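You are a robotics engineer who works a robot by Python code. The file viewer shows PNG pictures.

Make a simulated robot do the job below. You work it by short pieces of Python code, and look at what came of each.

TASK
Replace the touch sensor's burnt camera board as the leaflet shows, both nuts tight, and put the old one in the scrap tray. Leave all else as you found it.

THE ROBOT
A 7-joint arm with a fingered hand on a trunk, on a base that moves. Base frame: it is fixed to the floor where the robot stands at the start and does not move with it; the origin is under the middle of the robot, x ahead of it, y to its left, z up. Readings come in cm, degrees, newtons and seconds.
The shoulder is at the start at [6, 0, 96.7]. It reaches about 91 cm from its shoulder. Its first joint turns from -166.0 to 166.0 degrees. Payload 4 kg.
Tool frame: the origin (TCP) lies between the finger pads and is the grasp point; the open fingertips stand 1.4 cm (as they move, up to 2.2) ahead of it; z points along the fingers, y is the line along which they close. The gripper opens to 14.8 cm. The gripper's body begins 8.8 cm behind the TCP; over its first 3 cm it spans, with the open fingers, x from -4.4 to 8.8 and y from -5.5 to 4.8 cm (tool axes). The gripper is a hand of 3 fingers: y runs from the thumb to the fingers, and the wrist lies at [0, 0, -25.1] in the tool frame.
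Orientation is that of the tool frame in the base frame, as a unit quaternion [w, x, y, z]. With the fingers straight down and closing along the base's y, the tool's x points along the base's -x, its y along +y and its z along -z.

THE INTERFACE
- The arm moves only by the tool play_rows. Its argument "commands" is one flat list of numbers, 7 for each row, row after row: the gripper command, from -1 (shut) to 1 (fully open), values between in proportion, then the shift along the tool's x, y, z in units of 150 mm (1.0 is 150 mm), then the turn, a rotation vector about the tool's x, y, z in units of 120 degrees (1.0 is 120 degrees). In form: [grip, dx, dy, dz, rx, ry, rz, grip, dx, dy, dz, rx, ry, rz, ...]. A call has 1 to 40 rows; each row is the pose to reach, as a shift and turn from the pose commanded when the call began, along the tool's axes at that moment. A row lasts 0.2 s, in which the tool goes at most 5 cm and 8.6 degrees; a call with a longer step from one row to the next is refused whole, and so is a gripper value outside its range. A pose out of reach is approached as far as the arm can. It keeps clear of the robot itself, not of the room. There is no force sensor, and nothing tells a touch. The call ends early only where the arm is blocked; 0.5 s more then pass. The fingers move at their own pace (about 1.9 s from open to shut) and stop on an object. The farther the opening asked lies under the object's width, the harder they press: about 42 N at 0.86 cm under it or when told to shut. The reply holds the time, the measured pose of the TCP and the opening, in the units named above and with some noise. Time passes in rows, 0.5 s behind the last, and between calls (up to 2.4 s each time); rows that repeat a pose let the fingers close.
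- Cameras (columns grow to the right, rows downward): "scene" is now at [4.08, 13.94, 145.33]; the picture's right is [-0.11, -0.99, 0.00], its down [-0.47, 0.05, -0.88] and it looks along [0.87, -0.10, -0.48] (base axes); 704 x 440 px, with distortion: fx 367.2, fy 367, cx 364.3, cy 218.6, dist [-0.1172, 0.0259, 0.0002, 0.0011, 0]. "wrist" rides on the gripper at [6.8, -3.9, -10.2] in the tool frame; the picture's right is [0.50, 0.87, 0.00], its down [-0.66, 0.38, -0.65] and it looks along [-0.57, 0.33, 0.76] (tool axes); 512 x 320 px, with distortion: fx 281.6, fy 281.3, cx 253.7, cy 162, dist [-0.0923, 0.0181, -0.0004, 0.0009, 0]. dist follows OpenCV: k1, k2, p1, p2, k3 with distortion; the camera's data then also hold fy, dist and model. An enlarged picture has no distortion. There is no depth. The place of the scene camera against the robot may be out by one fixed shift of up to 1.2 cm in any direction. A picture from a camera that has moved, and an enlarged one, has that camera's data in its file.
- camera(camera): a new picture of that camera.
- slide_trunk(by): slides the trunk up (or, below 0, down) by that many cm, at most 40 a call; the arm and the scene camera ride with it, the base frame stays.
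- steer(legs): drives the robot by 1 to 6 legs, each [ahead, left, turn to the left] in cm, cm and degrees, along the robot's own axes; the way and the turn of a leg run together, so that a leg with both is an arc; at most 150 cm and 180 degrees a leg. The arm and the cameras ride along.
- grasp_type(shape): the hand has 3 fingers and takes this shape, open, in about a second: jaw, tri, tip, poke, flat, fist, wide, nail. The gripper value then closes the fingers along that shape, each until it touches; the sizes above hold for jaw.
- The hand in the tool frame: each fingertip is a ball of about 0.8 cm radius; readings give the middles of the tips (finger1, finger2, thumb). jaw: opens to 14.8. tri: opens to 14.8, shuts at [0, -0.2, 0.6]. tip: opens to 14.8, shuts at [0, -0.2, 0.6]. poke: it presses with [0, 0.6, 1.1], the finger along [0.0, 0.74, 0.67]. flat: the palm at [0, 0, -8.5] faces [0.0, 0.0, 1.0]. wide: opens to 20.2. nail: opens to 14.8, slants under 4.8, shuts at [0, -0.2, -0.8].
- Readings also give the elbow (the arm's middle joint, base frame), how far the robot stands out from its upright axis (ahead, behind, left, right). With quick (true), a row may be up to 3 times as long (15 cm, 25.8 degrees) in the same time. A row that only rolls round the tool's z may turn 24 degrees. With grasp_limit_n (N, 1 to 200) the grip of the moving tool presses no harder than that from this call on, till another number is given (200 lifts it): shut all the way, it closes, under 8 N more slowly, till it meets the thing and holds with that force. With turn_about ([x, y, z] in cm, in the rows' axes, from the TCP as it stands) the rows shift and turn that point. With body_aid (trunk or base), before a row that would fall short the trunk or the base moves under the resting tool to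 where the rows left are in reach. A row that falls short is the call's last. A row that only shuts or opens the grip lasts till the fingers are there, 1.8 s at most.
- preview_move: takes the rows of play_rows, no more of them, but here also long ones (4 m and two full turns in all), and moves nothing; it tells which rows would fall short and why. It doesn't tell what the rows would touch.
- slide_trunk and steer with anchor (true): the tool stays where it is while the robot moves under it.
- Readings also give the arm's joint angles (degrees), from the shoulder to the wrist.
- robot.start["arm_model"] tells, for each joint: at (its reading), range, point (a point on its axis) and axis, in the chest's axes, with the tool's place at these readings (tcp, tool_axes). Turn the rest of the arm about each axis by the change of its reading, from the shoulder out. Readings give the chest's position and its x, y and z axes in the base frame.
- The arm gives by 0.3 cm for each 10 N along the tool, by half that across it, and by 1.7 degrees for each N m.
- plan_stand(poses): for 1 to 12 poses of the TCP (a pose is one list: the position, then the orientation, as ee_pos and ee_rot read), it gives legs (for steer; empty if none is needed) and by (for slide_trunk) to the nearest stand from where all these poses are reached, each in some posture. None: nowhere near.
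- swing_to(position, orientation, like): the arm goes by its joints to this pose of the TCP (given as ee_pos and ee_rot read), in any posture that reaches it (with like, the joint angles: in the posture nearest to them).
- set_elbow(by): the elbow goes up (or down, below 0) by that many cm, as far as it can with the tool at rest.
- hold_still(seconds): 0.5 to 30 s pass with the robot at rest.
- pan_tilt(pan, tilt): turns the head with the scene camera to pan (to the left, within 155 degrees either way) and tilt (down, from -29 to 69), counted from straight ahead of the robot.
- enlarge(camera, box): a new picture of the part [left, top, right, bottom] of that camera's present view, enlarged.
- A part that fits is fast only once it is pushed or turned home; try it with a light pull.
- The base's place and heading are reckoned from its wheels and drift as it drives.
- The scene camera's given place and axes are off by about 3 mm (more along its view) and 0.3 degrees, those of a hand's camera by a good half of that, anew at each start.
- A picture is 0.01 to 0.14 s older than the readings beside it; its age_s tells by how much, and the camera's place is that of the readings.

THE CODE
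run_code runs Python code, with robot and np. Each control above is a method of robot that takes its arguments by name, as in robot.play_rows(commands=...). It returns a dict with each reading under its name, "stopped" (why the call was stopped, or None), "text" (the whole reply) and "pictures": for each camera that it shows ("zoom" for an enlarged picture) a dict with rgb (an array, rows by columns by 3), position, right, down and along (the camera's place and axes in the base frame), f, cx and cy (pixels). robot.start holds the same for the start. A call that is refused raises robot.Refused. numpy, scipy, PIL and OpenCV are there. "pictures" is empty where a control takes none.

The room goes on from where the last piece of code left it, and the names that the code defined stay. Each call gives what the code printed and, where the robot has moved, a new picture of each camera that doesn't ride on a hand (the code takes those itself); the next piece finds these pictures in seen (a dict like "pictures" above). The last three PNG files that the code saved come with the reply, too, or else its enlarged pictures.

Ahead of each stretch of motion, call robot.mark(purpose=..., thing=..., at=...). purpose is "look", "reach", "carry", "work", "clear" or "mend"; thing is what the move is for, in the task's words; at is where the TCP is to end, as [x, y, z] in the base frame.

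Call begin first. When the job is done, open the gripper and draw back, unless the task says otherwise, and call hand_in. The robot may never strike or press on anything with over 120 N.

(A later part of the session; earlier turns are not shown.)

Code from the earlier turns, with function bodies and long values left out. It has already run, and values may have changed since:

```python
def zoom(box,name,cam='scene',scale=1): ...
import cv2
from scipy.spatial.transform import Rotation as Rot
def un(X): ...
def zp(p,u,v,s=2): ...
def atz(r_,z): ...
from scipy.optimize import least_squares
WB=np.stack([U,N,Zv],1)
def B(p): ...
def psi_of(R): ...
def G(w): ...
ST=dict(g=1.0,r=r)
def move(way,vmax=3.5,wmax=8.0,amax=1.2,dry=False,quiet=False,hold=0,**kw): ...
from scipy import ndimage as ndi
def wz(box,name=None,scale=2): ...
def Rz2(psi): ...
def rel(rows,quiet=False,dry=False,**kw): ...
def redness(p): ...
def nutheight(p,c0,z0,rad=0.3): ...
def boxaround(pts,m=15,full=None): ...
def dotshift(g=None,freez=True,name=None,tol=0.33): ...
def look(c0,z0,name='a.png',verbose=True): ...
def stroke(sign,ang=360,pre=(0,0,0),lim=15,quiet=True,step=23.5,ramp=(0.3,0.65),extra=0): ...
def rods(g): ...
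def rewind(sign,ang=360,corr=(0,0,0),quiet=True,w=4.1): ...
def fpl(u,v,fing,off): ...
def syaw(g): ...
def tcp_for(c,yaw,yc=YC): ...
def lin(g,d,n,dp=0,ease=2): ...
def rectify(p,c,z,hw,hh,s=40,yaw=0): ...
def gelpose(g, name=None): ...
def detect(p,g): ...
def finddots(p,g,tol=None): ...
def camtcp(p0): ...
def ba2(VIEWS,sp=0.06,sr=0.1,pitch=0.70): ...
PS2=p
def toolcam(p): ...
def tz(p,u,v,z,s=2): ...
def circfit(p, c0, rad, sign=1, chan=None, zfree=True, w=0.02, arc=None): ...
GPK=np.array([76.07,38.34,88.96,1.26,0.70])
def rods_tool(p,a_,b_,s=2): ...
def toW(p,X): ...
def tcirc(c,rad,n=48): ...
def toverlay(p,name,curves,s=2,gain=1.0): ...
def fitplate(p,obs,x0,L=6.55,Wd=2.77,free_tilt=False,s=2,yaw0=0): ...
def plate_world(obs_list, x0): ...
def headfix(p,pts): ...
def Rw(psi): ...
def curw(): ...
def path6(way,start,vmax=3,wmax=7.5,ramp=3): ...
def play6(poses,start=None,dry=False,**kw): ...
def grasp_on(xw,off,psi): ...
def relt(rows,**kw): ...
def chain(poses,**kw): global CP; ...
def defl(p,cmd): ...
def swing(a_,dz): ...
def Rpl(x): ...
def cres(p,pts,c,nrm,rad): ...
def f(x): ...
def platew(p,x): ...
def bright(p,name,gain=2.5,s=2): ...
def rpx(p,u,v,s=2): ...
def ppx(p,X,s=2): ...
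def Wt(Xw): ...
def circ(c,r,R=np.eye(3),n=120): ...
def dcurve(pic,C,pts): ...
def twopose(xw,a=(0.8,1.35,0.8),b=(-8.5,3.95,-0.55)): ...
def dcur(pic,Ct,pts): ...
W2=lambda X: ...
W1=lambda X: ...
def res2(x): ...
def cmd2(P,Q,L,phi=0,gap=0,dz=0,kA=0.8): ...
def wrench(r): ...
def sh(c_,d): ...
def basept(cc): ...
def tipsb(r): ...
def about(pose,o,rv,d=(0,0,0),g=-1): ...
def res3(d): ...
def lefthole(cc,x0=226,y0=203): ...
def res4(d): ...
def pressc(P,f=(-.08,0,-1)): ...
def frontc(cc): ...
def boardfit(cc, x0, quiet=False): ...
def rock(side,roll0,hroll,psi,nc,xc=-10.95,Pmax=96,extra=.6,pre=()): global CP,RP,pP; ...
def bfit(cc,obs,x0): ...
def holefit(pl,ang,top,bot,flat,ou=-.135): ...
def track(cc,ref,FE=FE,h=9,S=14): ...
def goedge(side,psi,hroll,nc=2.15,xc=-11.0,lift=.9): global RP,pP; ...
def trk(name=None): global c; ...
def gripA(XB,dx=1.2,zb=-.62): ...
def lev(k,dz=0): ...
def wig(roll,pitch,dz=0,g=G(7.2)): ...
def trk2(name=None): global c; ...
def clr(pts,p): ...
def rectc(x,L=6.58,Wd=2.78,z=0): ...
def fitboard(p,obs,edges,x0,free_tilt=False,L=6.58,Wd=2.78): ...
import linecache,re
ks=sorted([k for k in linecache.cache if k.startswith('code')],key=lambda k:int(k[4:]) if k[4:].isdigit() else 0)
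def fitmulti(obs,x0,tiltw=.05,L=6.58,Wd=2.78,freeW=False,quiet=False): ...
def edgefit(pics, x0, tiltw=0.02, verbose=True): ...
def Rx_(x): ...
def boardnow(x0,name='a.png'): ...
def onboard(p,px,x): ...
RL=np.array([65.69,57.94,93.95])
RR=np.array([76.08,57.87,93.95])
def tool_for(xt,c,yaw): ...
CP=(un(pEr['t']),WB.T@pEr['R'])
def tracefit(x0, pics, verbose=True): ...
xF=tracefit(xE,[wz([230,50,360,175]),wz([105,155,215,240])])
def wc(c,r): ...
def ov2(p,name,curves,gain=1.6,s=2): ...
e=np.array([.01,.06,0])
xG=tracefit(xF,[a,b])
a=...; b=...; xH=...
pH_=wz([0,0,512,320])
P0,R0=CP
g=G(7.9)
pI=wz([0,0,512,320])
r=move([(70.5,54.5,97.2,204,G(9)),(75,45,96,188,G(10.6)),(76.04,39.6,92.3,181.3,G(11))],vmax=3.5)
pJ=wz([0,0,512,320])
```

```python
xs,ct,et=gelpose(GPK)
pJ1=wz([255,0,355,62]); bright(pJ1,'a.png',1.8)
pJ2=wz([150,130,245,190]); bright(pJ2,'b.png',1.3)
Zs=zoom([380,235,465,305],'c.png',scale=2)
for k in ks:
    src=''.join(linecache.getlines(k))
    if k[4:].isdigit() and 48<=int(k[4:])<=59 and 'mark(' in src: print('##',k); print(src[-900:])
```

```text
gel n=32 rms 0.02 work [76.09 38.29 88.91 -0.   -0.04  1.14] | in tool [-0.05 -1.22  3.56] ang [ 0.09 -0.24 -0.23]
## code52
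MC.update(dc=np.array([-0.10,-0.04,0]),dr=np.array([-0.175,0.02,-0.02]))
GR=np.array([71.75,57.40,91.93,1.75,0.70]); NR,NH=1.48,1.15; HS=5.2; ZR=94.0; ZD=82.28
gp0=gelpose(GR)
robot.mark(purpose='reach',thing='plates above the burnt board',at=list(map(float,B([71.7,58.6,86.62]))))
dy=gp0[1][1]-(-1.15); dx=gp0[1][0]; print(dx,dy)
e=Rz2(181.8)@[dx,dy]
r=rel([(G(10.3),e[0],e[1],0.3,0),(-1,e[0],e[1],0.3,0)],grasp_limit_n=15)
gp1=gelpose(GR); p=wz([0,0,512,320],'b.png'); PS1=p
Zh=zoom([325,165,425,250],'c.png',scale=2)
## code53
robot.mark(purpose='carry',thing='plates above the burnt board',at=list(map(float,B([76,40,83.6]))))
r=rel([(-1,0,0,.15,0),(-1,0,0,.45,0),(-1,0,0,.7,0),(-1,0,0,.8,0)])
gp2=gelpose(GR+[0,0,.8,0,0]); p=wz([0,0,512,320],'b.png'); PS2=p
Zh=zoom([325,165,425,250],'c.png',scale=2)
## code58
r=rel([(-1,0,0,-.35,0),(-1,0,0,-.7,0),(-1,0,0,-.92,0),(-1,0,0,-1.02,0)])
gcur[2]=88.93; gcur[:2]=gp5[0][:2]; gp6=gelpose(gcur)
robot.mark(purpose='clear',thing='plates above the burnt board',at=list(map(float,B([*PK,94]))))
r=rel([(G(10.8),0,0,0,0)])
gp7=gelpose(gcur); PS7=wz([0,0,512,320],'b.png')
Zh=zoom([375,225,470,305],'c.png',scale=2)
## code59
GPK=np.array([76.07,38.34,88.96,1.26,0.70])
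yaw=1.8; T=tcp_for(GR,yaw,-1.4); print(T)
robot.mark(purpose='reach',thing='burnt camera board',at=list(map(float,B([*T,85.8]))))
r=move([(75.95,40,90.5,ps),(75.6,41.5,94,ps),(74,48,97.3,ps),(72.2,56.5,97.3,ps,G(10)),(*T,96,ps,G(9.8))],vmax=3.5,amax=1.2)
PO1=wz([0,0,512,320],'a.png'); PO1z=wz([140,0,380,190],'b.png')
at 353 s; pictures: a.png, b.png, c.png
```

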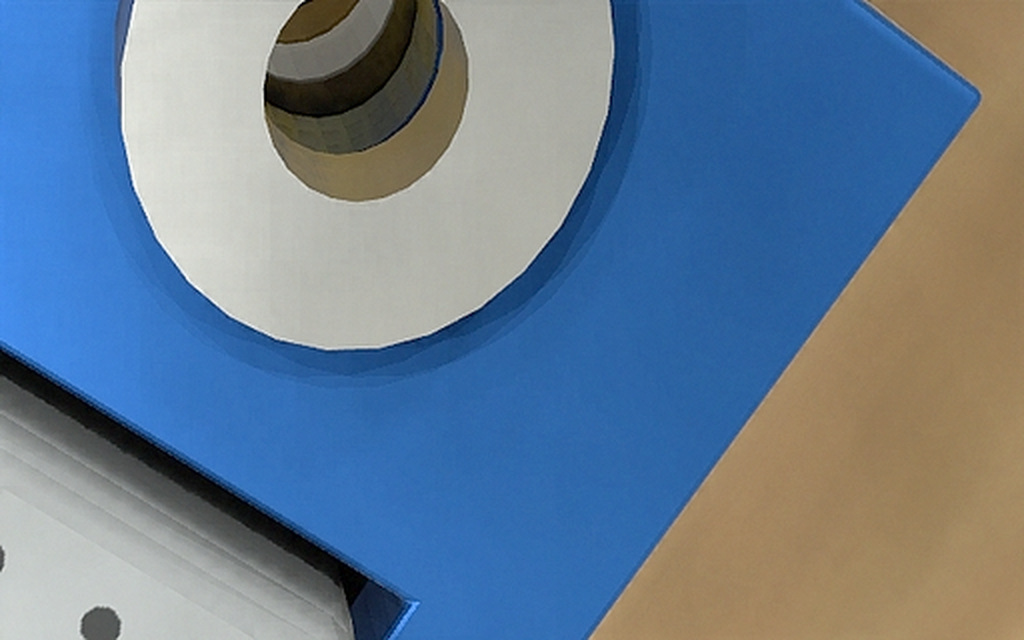

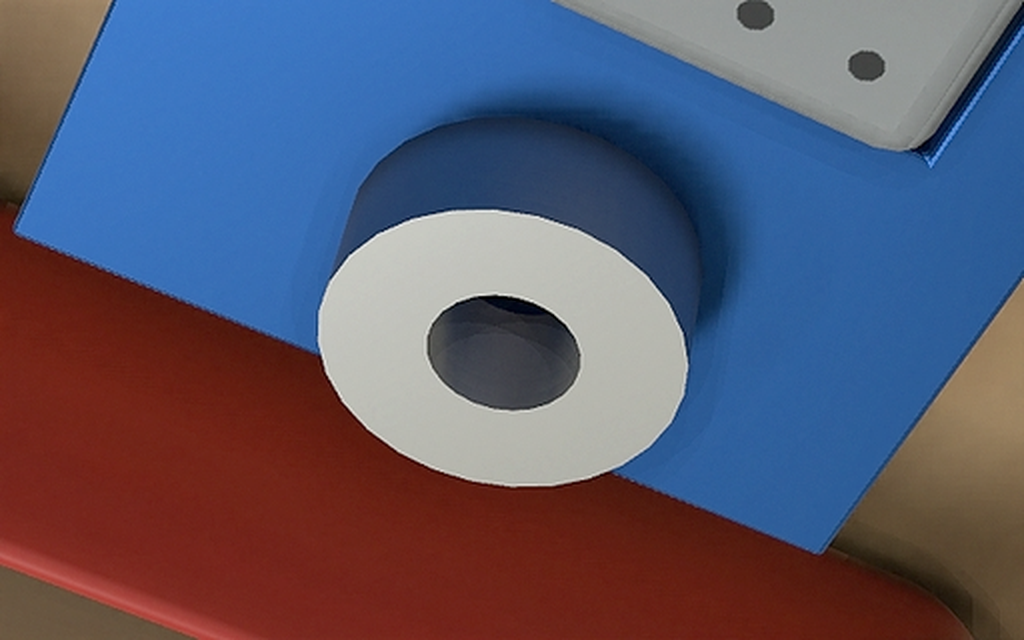

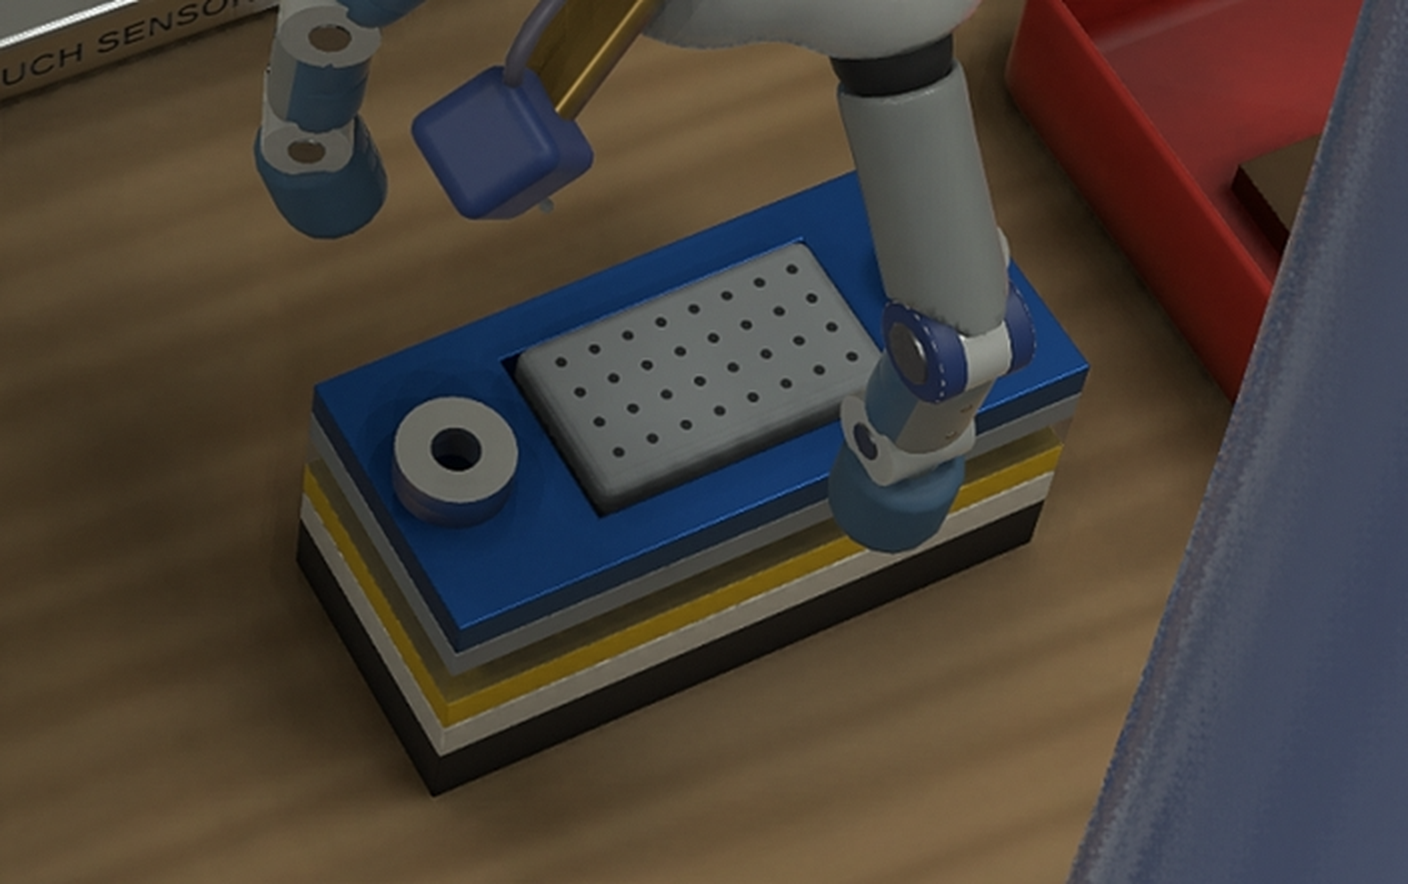

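```python
Rg=Rot.from_euler('xyz',xs[3:],degrees=True).as_matrix()
xbl=fitmulti([(pJ1,(1,1),(981,95)),(pJ2,(-1,-1),(14,234)),(pJ2,(-1,1),(820,555)),(pJ1,'eB',(592,639)),(pJ2,'eF',(110,0))],[0,-1.2,4.1,0,0,0],tiltw=10); XBL=platew(pJ1,xbl); print('blue rel gel',(Rg.T@(XBL[:3]-xs[:3])).round(2),XBL[5]-xs[5])
def fitcirc(p,pts,c0,rad):
    s=least_squares(lambda x:dcur(p,circ(np.array([x[0],x[1],c0[2]]),x[2]),pts),[c0[0],c0[1],rad]); return np.array([s.x[0],s.x[1],c0[2]]),s.x[2]
for nm,p,pts,c0 in (('L',pJ1,[(122,90),(345,350),(612,70),(525,272),(185,277)],[5.1,-1.2,2.86]),('R',pJ2,[(319,330),(475,210),(689,365),(525,487)],[-5.2,-1.2,2.86])):
    c,rad=fitcirc(p,pts,c0,1.2); print(nm,(Rg.T@(toW(p,c)-xs[:3])).round(2),round(rad,2))
g=G(10.6); e=Rz2(181.4)@[ct[0],0]; D=ct[2]+5.2
r=rel([(G(11),e[0]*k,e[1]*k,-D*k,-.2*k) for k in (.08,.25,.47,.69,.86,.96)]+[(g,e[0],e[1],-D,-.2)])
gq=np.r_[xs[:3],xs[5],.70]; gelpose(gq)
pK=wz([0,0,512,320]); bright(pK,'w.png',1.6); bright(PS2,'a.png',1.6)
```

```text
fit [-0.04 -1.22  4.05  0.15 -0.01  0.  ] res [ 0.54  0.27 -0.43  0.1  -0.11 -0.11  0.92 -0.71]
centre [76.08 38.28 88.42] roll,pitch,yaw [-0.09  0.2   1.23] hL [70.88 38.17 88.44] hR [81.28 38.39 88.41]
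blue rel gel [-0.01 -0.   -0.49] 0.08440877027000027
L [-5.25 -0.03  0.72] 1.07
R [ 4.91 -0.01  0.68] 1.07
t 355.0 tcp [76.12 39.62 83.62] psi 181.41 tilt [-0.19 -0.12] w 10.7 q [43.9, 40.2, 16.9, 119.7, -27.4, 23.9, -6.7] tips [[5.34, 3.1, 0.59], [-5.31, 3.14, 0.63], [0.0, -6.1, 0.56]] chestz 113.55  
gel n=32 rms 0.07 work [76.09 38.47 88.81  0.09 -0.01  1.14] | in tool [ 0.08 -1.16 -5.18] ang [ 0.22 -0.23 -0.28]
at 355 s; pictures: scene, w.png, a.png
```

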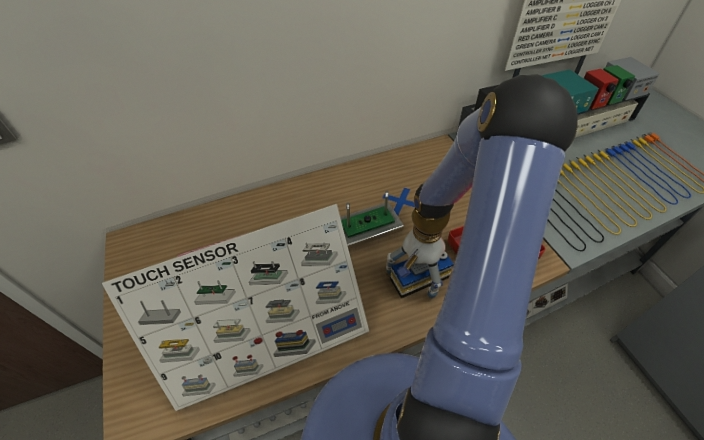

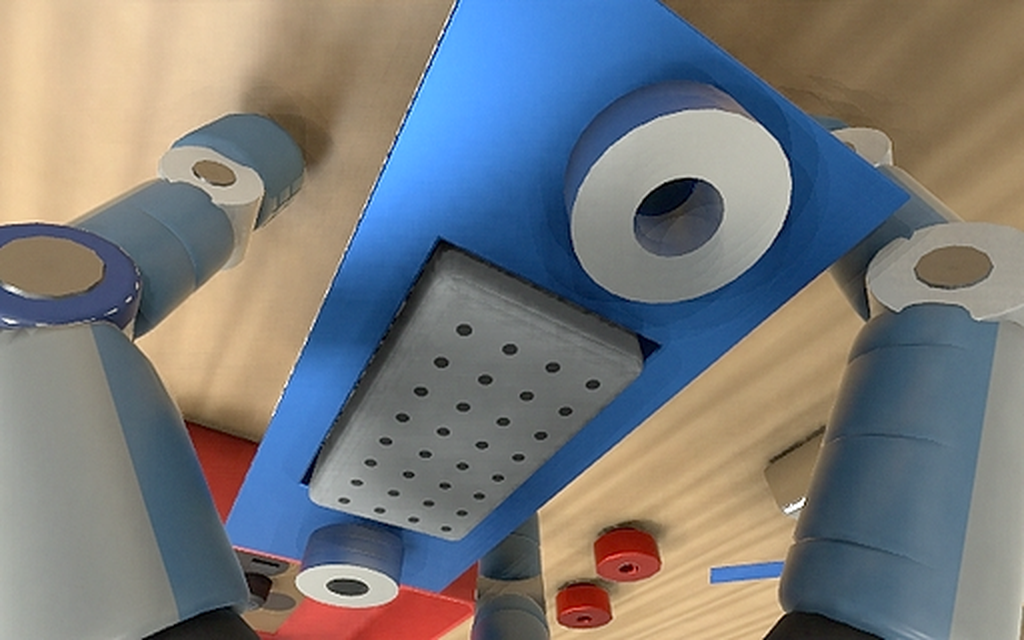

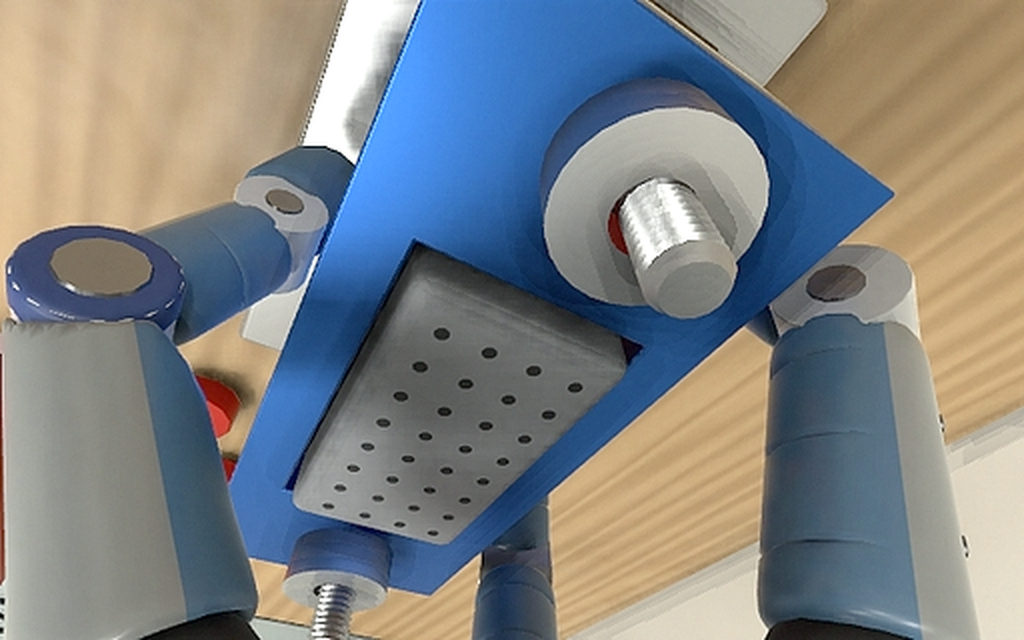

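```python
gK=gelpose(gq)
pK1=wz([270,30,410,160]); pK2=wz([140,252,212,310]); bright(pK1,'a.png',1.4); bright(pK2,'b.png',1.4)
```

```text
gel n=32 rms 0.07 work [76.09 38.47 88.81  0.09 -0.01  1.14] | in tool [ 0.08 -1.16 -5.18] ang [ 0.22 -0.23 -0.28]
at 355 s; pictures: a.png, b.png
```

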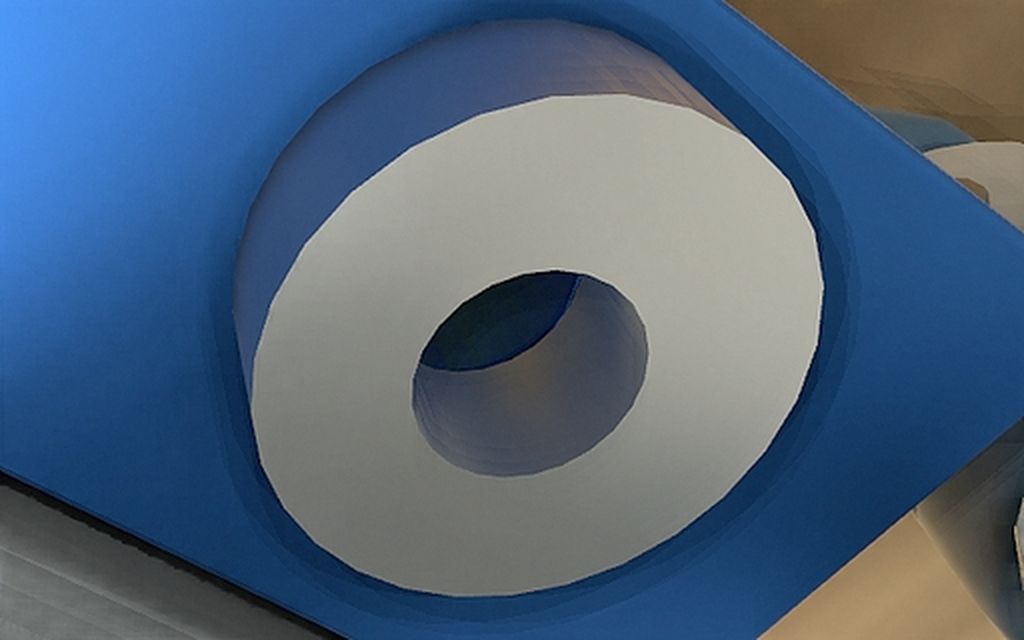

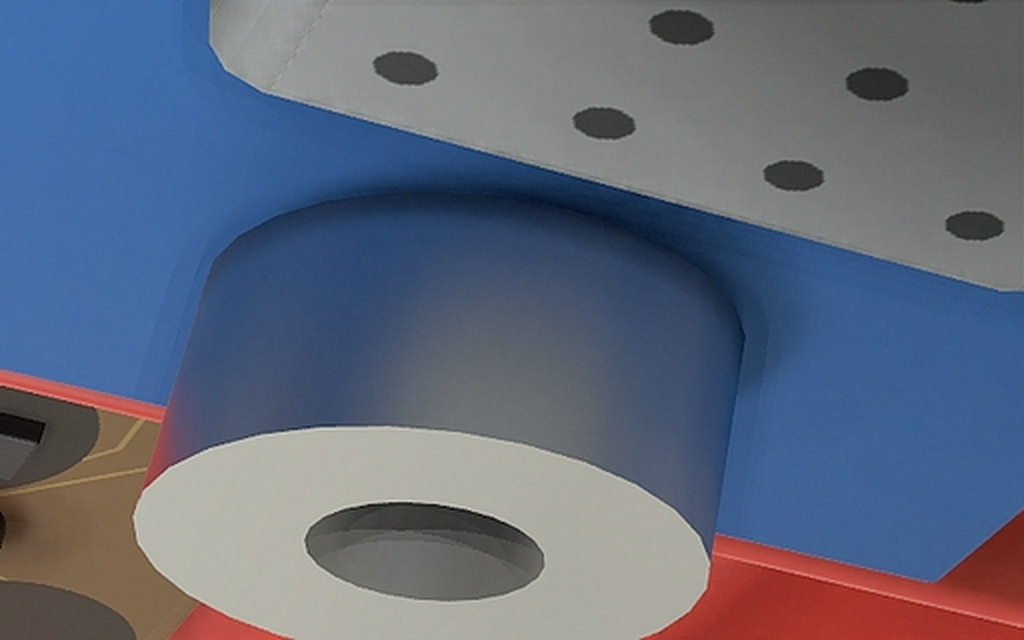

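```python
def gelframe(p,x):
    R=Rot.from_euler('xyz',x[3:],degrees=True).as_matrix(); Rt=p['R'].T@WB@R; ct=p['R'].T@(B(x[:3])-p['t']); return ct,Rt
def fitw(obs,c0):
    def f(y):
        e=[]
        for p,x,pts in obs:
            ct_,Rt=gelframe(p,x); e+=[d/(p['f']/281) for d in dcur(p,circ(y[:3],y[3])@Rt.T+ct_,pts)]
        return e
    s=least_squares(f,np.r_[c0,1.08]); print(s.x.round(3),np.round(s.fun,1)); return s.x
wL=fitw([(pJ1,xs,[(122,90),(345,350),(612,70),(525,272),(185,277)]),(pK1,gK[0],[(252,400),(625,94),(823,285),(470,597),(355,188),(735,485)])],[-5.2,0,.6])
wR=fitw([(pJ2,xs,[(319,330),(475,210),(689,365),(525,487)]),(pK2,gK[0],[(133,520),(380,426),(711,565),(570,456),(225,441)])],[5.2,0,.6])
```

```text
[-5.22  0.03  0.37  1.1 ] [-0.4 -0.1 -0.4  0.3 -0.1 -0.3 -0.  -0.1  0.3  0.5  0. ]
[5.18 0.04 0.38 1.1 ] [-0.4 -0.1  0.2 -0.   0.2 -0.2 -0.1 -0.   0.3]
at 355 s; pictures: none, as the robot has not moved
```

```python
r=rel([(-1,0,0,0,0)]*5,grasp_limit_n=15)
gq=np.r_[gK[0][:3],gK[0][5],.70]; gq[1]-=.2
try: gL=gelpose(gq)
except Exception as ex: print(ex)
pL_=wz([0,0,512,320]); bright(pL_,'w.png',1.5); Zs=zoom([380,235,465,305],'c.png',scale=2)
```

```text
t 357.9 tcp [76.13 39.52 83.67] psi 181.41 tilt [-0.13 -0.22] w 6.55 q [43.8, 40.4, 16.8, 119.7, -27.4, 23.8, -6.6] tips [[2.36, 2.07, 0.4], [-2.62, 2.07, 0.4], [-0.02, -4.61, 0.6]] chestz 113.55  
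gel n=32 rms 0.06 work [76.17 38.2  88.95  0.15 -0.02  1.49] | in tool [ 0.01 -1.34 -5.28] ang [ 0.34 -0.21  0.06]
at 358 s; pictures: scene, w.png, c.png
```

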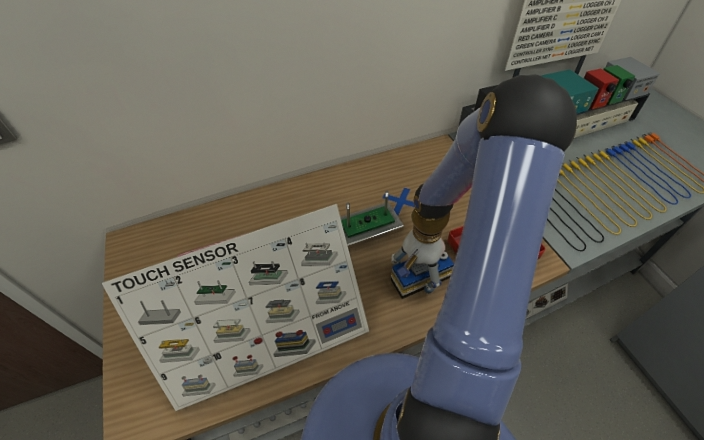

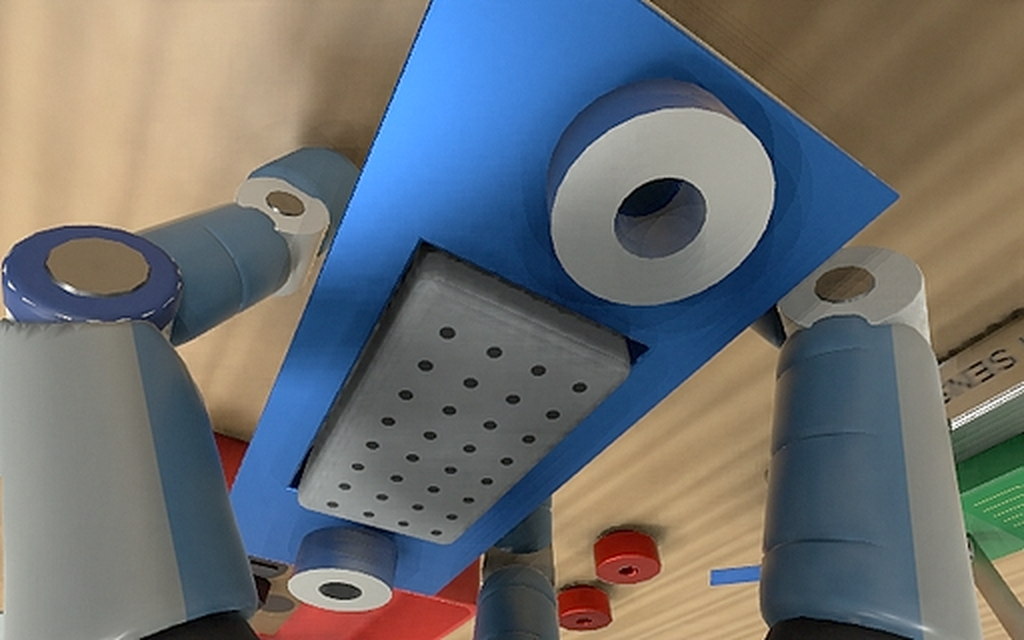

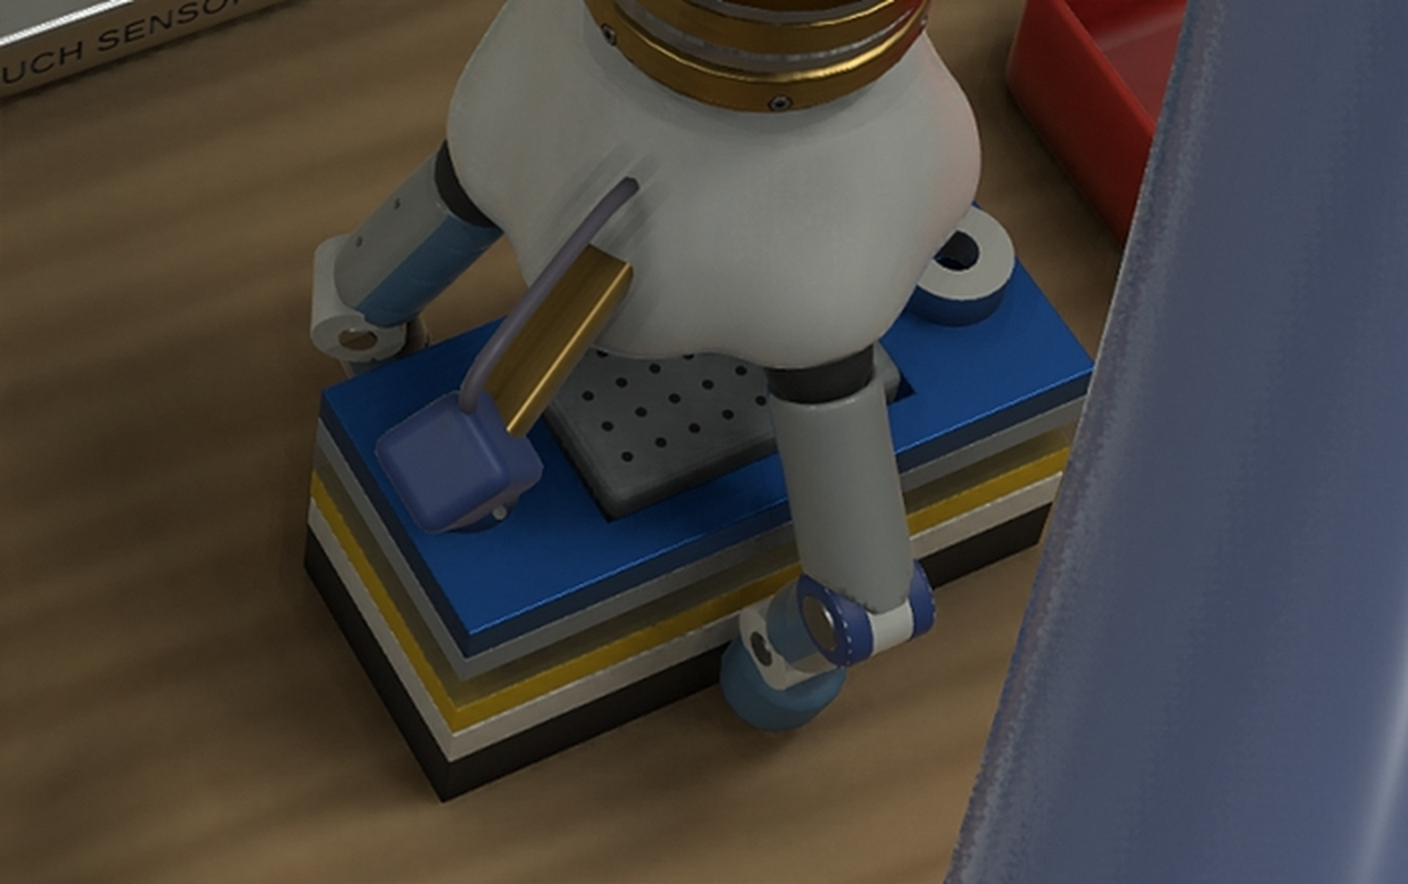

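```python
robot.mark(purpose='carry',thing='stack of plates',at=list(map(float,B([70.9,59.3,86.7]))))
r=rel([(-1,0,0,.12,0),(-1,0,0,.4,0),(-1,0,0,.85,0),(-1,0,0,1.3,0),(-1,0,0,1.6,0)])
gq=np.r_[gL[0][:3]+[0,0,1.6],gL[0][5],.70]; gM=gelpose(gq)
pM=wz([0,0,512,320]); bright(pM,'w.png',1.5)
M=np.zeros((640,1024),np.uint8)
for poly in ([(0,640),(0,230),(120,225),(235,190),(300,145),(360,160),(425,0),(650,0),(900,195),(850,245),(925,260),(935,340),(985,640),(755,640),(765,345),(745,330),(555,490),(560,640)],): cv2.fillPoly(M,[np.array(poly,np.int32)],1)
M[0]=M[-1]=1; M[:,0]=M[:,-1]=1
DT=ndi.distance_transform_edt(M==0)
TF=np.array([70.88,59.35,95.8]); res=[]
for du in np.arange(-6,10,1.):
  for dn in np.arange(-16,6,1.):
    for dz in (0.3,1.5,3):
        T_=TF+[du,dn,dz]; X=(np.array([RL,RR])-T_)@Rw(179.8); px=ppx(pM,X).round().astype(int)
        if (px<0).any() or (px[:,0]>1023).any() or (px[:,1]>639).any(): continue
        m=DT[px[:,1],px[:,0]].min()
        if m>20: res.append((round(float(np.linalg.norm([du,dn,dz])),1),float(du),float(dn),dz,round(m),px.tolist()))
for x in sorted(res)[:25]: print(x)
```

```text
t 359.3 tcp [76.   39.53 85.1 ] psi 181.41 tilt [-0.16  0.04] w 6.61 q [45.1, 38.0, 18.3, 120.2, -26.1, 25.7, -7.7] tips [[2.46, 1.69, 0.45], [-2.76, 1.68, 0.55], [0.06, -4.9, 0.58]] chestz 113.55  
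gel n=31 rms 0.09 work [76.05 37.87 90.28  0.79  0.01  1.58] | in tool [ 0.01 -1.66 -5.18] ang [ 0.79 -0.21  0.13]
(11.0, 1.0, -11.0, 0.3, 25, [[923, 226], [667, 429]])
(11.2, 2.0, -11.0, 0.3, 25, [[959, 198], [685, 414]])
(11.4, 3.0, -11.0, 0.3, 25, [[998, 166], [703, 399]])
(12.0, 1.0, -12.0, 0.3, 26, [[944, 242], [686, 436]])
(12.2, 2.0, -12.0, 0.3, 43, [[980, 214], [704, 423]])
(12.3, 2.0, -12.0, 1.5, 21, [[951, 194], [695, 399]])
(12.5, 3.0, -12.0, 1.5, 21, [[987, 165], [713, 384]])
(13.0, 1.0, -13.0, 0.3, 39, [[964, 257], [705, 444]])
(13.1, 1.0, -13.0, 1.5, 28, [[938, 235], [696, 420]])
(13.2, 2.0, -13.0, 0.3, 23, [[1000, 230], [723, 430]])
(13.2, 2.0, -13.0, 1.5, 39, [[971, 209], [714, 407]])
(14.0, 0.0, -14.0, 0.3, 20, [[950, 294], [705, 463]])
(14.0, 1.0, -14.0, 0.3, 38, [[984, 271], [723, 451]])
(14.1, 1.0, -14.0, 1.5, 34, [[957, 249], [714, 427]])
(14.2, 2.0, -14.0, 1.5, 31, [[990, 224], [731, 414]])
(14.4, 1.0, -14.0, 3, 27, [[927, 224], [704, 400]])
(14.5, 2.0, -14.0, 3, 27, [[956, 201], [720, 387]])
(14.6, 3.0, -14.0, 3, 27, [[988, 176], [737, 374]])
(15.0, 0.0, -15.0, 0.3, 37, [[969, 307], [723, 470]])
(15.0, 1.0, -15.0, 0.3, 21, [[1002, 284], [740, 458]])
(15.1, 1.0, -15.0, 1.5, 31, [[975, 262], [731, 434]])
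(15.3, 1.0, -15.0, 3, 30, [[944, 237], [720, 408]])
(15.4, 2.0, -15.0, 3, 27, [[974, 215], [736, 395]])
(16.0, 0.0, -16.0, 0.3, 21, [[987, 319], [739, 476]])
(16.1, 0.0, -16.0, 1.5, 31, [[961, 296], [730, 453]])
at 359 s; pictures: scene, w.png
```

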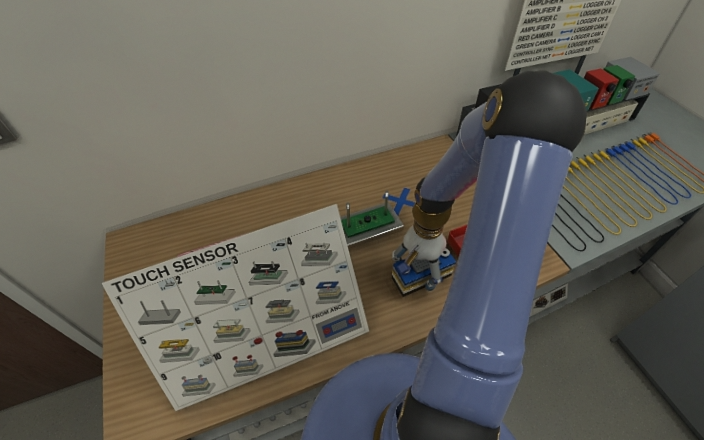

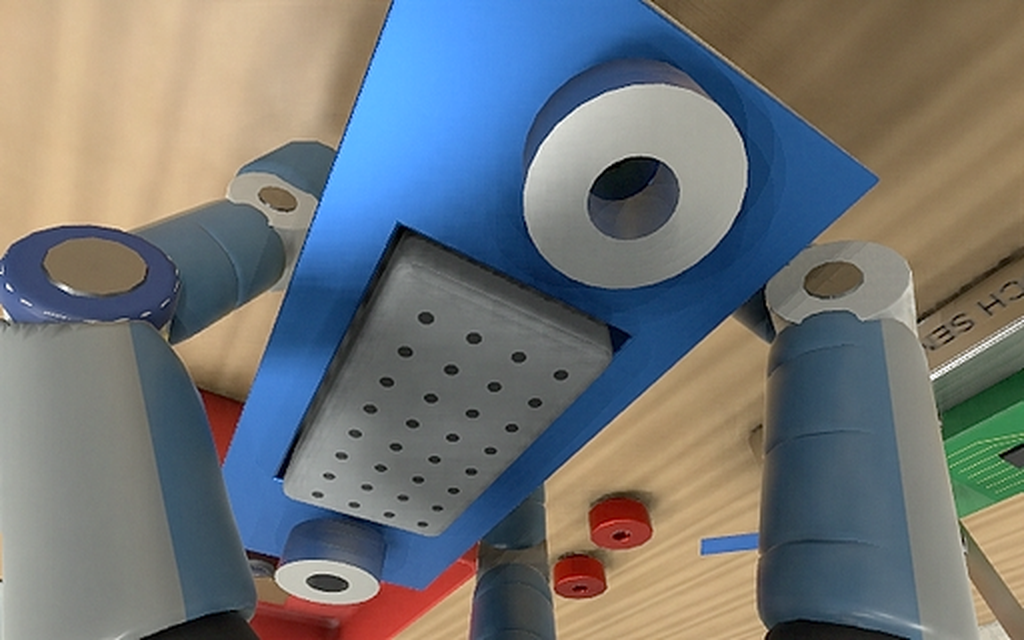

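```python
r=move([(75.6,40.3,89,181,-1),(74.3,43.3,94,180.2,-1),(72.6,47.7,96.2,179.6,-1)],vmax=1.8,amax=.6)
tcp=un(np.array(r['ee_pos']))
def gelguess(ct,yaw_t=0.13):
    p0,R0=curw(); return np.r_[p0+R0@ct,psi_of(WB@R0)%360-180+yaw_t,.70]
gN=gelpose(gelguess(gM[1]))
pN=wz([0,0,512,320]); bright(pN,'w.png',1.5)
```

```text
t 362.2 tcp [72.62 47.86 96.2 ] psi 179.50 tilt [ 0.14 -0.45] w 6.6 q [41.1, 31.6, 26.6, 105.2, -18.8, 47.7, -4.2] tips [[2.36, 1.73, 0.55], [-2.82, 1.69, 0.41], [0.06, -4.9, 0.58]] chestz 113.59  
gel n=32 rms 0.04 work [ 72.66  46.21 101.36   0.22   0.05  -0.9 ] | in tool [-0.06 -1.67 -5.15] ang [ 0.56  0.19 -0.38]
at 362 s; pictures: scene, w.png
```

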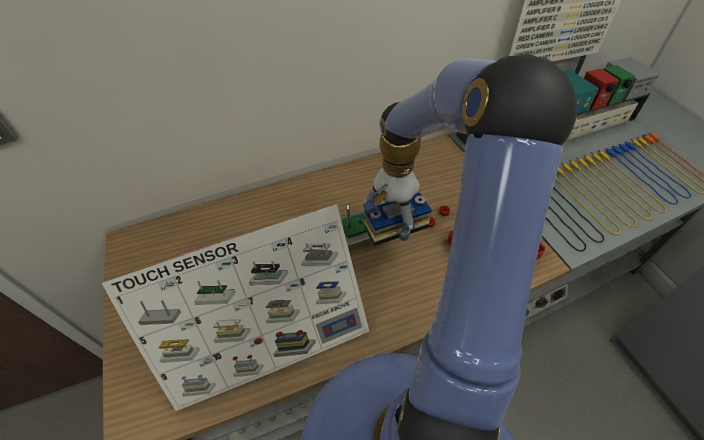

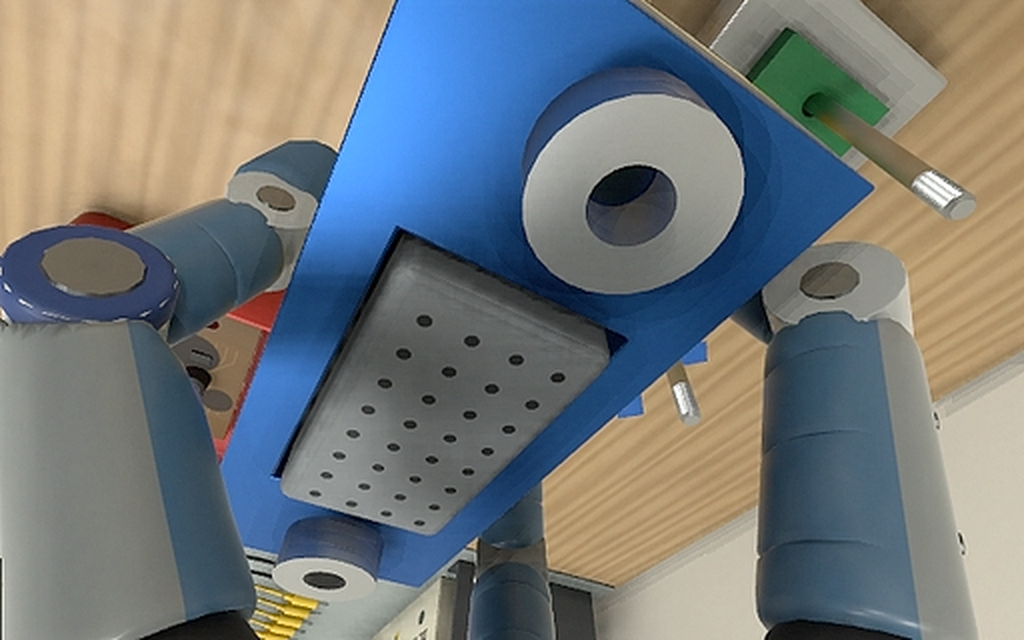

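```python
pN1=wz([370,0,505,120]); bright(pN1,'a.png',1.3)
pN2=wz([315,170,375,222]); bright(pN2,'b.png',1.3)
ZN=zoom([355,180,445,255],'c.png',scale=2)
```

```text
at 362 s; pictures: a.png, b.png, c.png
```

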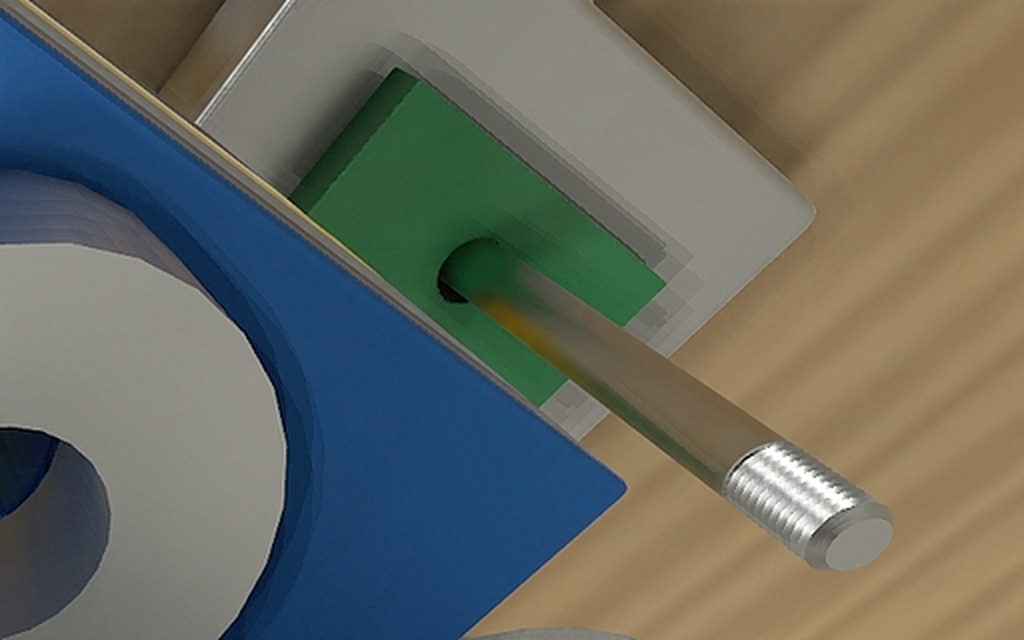

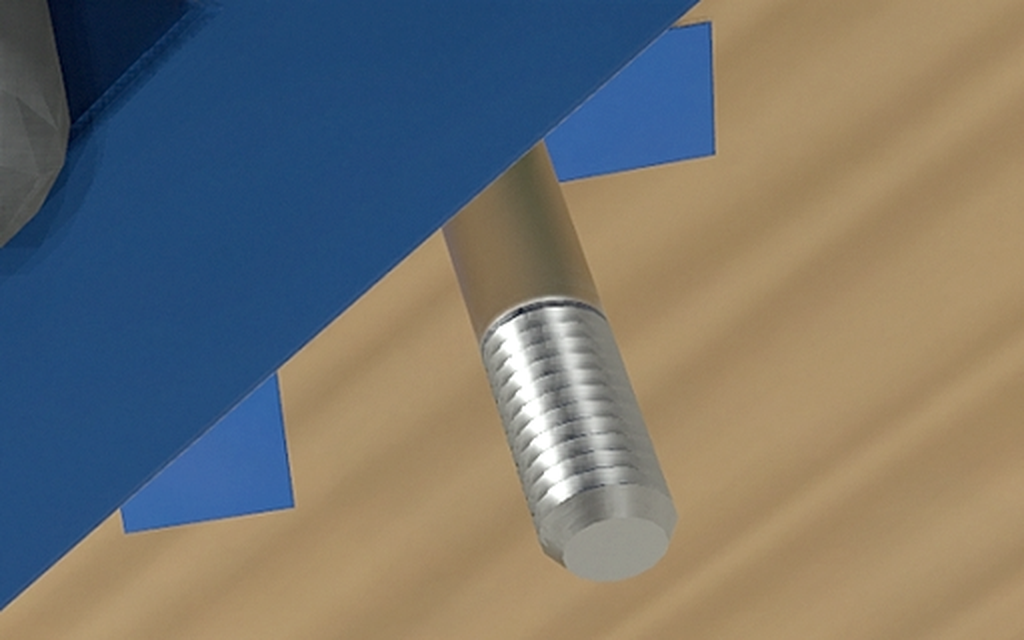

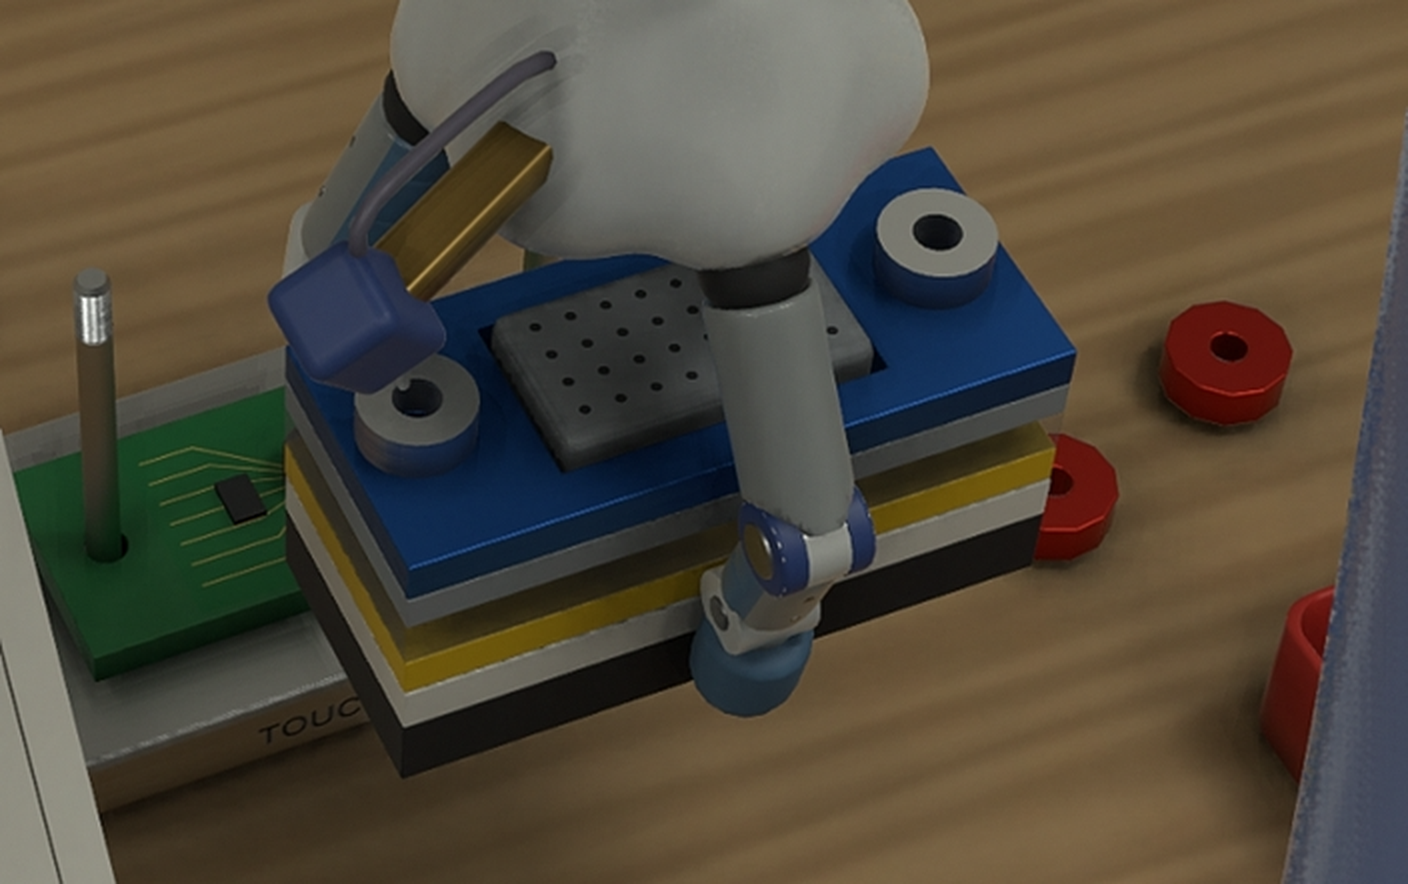

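```python
for z in (93.85,93.95,94.05):
    a=un(atz(zp(pN1,859,544),z)); b=un(atz(zp(pN2,616,549),z)); print(z,a.round(2),b.round(2),np.linalg.norm(a-b).round(3),np.degrees(np.arctan2(*(b-a)[1::-1])).round(2))
LM=dict(baseBL=un(atz(zp(pN1,818,215),84.39)),boardBL=un(atz(zp(pN1,666,284),85.28)),boardFL=un(atz(zp(pN1,419,80),85.28)))
print(LM, np.linalg.norm(LM['boardBL']-LM['boardFL']))
print('from the picture after release',[un(atz(zp(pI,*px),z)).round(2).tolist() for px,z in [((571,218),93.95),((289,353),93.95),((660,162),84.39),((608,151),85.28),((554,21),85.28)]])
print('X tape',[un(atz(zp(pN2,*px),82.28)).round(2).tolist() for px in [(712,22),(716,154),(294,507),(126,533)]],[un(atz(zp(pI,*px),82.28)).round(2).tolist() for px in [(414,321),(412,341),(334,374),(306,369)]])
xg_=gN[0]; Rg=Rot.from_euler('xyz',xg_[3:],degrees=True).as_matrix()
print('black bottom holes',[(xg_[:3]+Rg@[s*5.2,0,-6.65]).round(2).tolist() for s in(-1,1)])
```

```text
93.85 [65.64 58.09 93.85] [76.16 58.05 93.85] 10.527 -0.17
93.95 [65.64 57.97 93.95] [76.08 57.94 93.95] 10.444 -0.17
94.05 [65.64 57.86 94.05] [76.   57.83 94.05] 10.36 -0.17
{'baseBL': array([62.5 , 62.47, 84.39]), 'boardBL': array([64.37, 60.69, 85.28]), 'boardFL': array([64.34, 55.14, 85.28])} 5.5441188727931525
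from the picture after release [[65.63, 57.94, 93.95], [76.07, 57.94, 93.95], [62.6, 62.67, 84.39], [64.38, 60.66, 85.28], [64.24, 55.26, 85.28]]
X tape [[79.08, 66.11, 82.28], [80.41, 67.44, 82.28], [86.88, 67.34, 82.28], [88.17, 66.0, 82.28]] [[79.13, 66.22, 82.28], [80.27, 67.54, 82.28], [86.81, 67.43, 82.28], [88.13, 66.13, 82.28]]
black bottom holes [[67.45, 46.32, 94.71], [77.85, 46.16, 94.7]]
at 362 s; pictures: none, as the robot has not moved
```

```python
RL=np.array([65.65,57.93,94.0]); RR=np.array([76.06,57.90,94.0]); yawR=-.17
def tool_for_gel(p,x,c,yaw):
    ct_,Rt=gelframe(p,x); Rw_=Rot.from_euler('z',yaw,degrees=True).as_matrix()@Rt.T
    return np.array(c,float)-Rw_@ct_,Rw_
pH,RH=tool_for_gel(pN,gN[0],(RL+RR)/2+[0,0,6.65+.4],yawR); print(pH,psi_of(WB@RH))
CP=(un(pN['t']),WB.T@pN['R'])
r=chain(path6([(pH+[.2,-1.5,.25],RH,-1),(pH,RH,-1)],(*CP,-1),vmax=1.8,wmax=3,ramp=3))
gO=gelpose(gelguess(gN[1],-.38))
pO=wz([0,0,512,320]); bright(pO,'w.png',1.5); ZO=zoom([325,160,425,250],'c.png',scale=2)
```

```text
[70.8  59.54 95.89] 180.21064074740187
t 364.4 tcp [70.82 59.56 96.12] psi 180.07 tilt [ 0.14 -0.45] w 6.6 q [29.2, 47.3, 24.3, 76.4, -20.5, 60.9, -1.3] tips [[2.36, 1.73, 0.55], [-2.82, 1.69, 0.41], [0.06, -4.9, 0.58]] chestz 113.59  
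gel n=32 rms 0.03 work [ 70.88  57.92 101.27   0.16   0.1   -0.3 ] | in tool [-0.07 -1.68 -5.13] ang [ 0.58  0.22 -0.34]
at 364 s; pictures: scene, w.png, c.png
```

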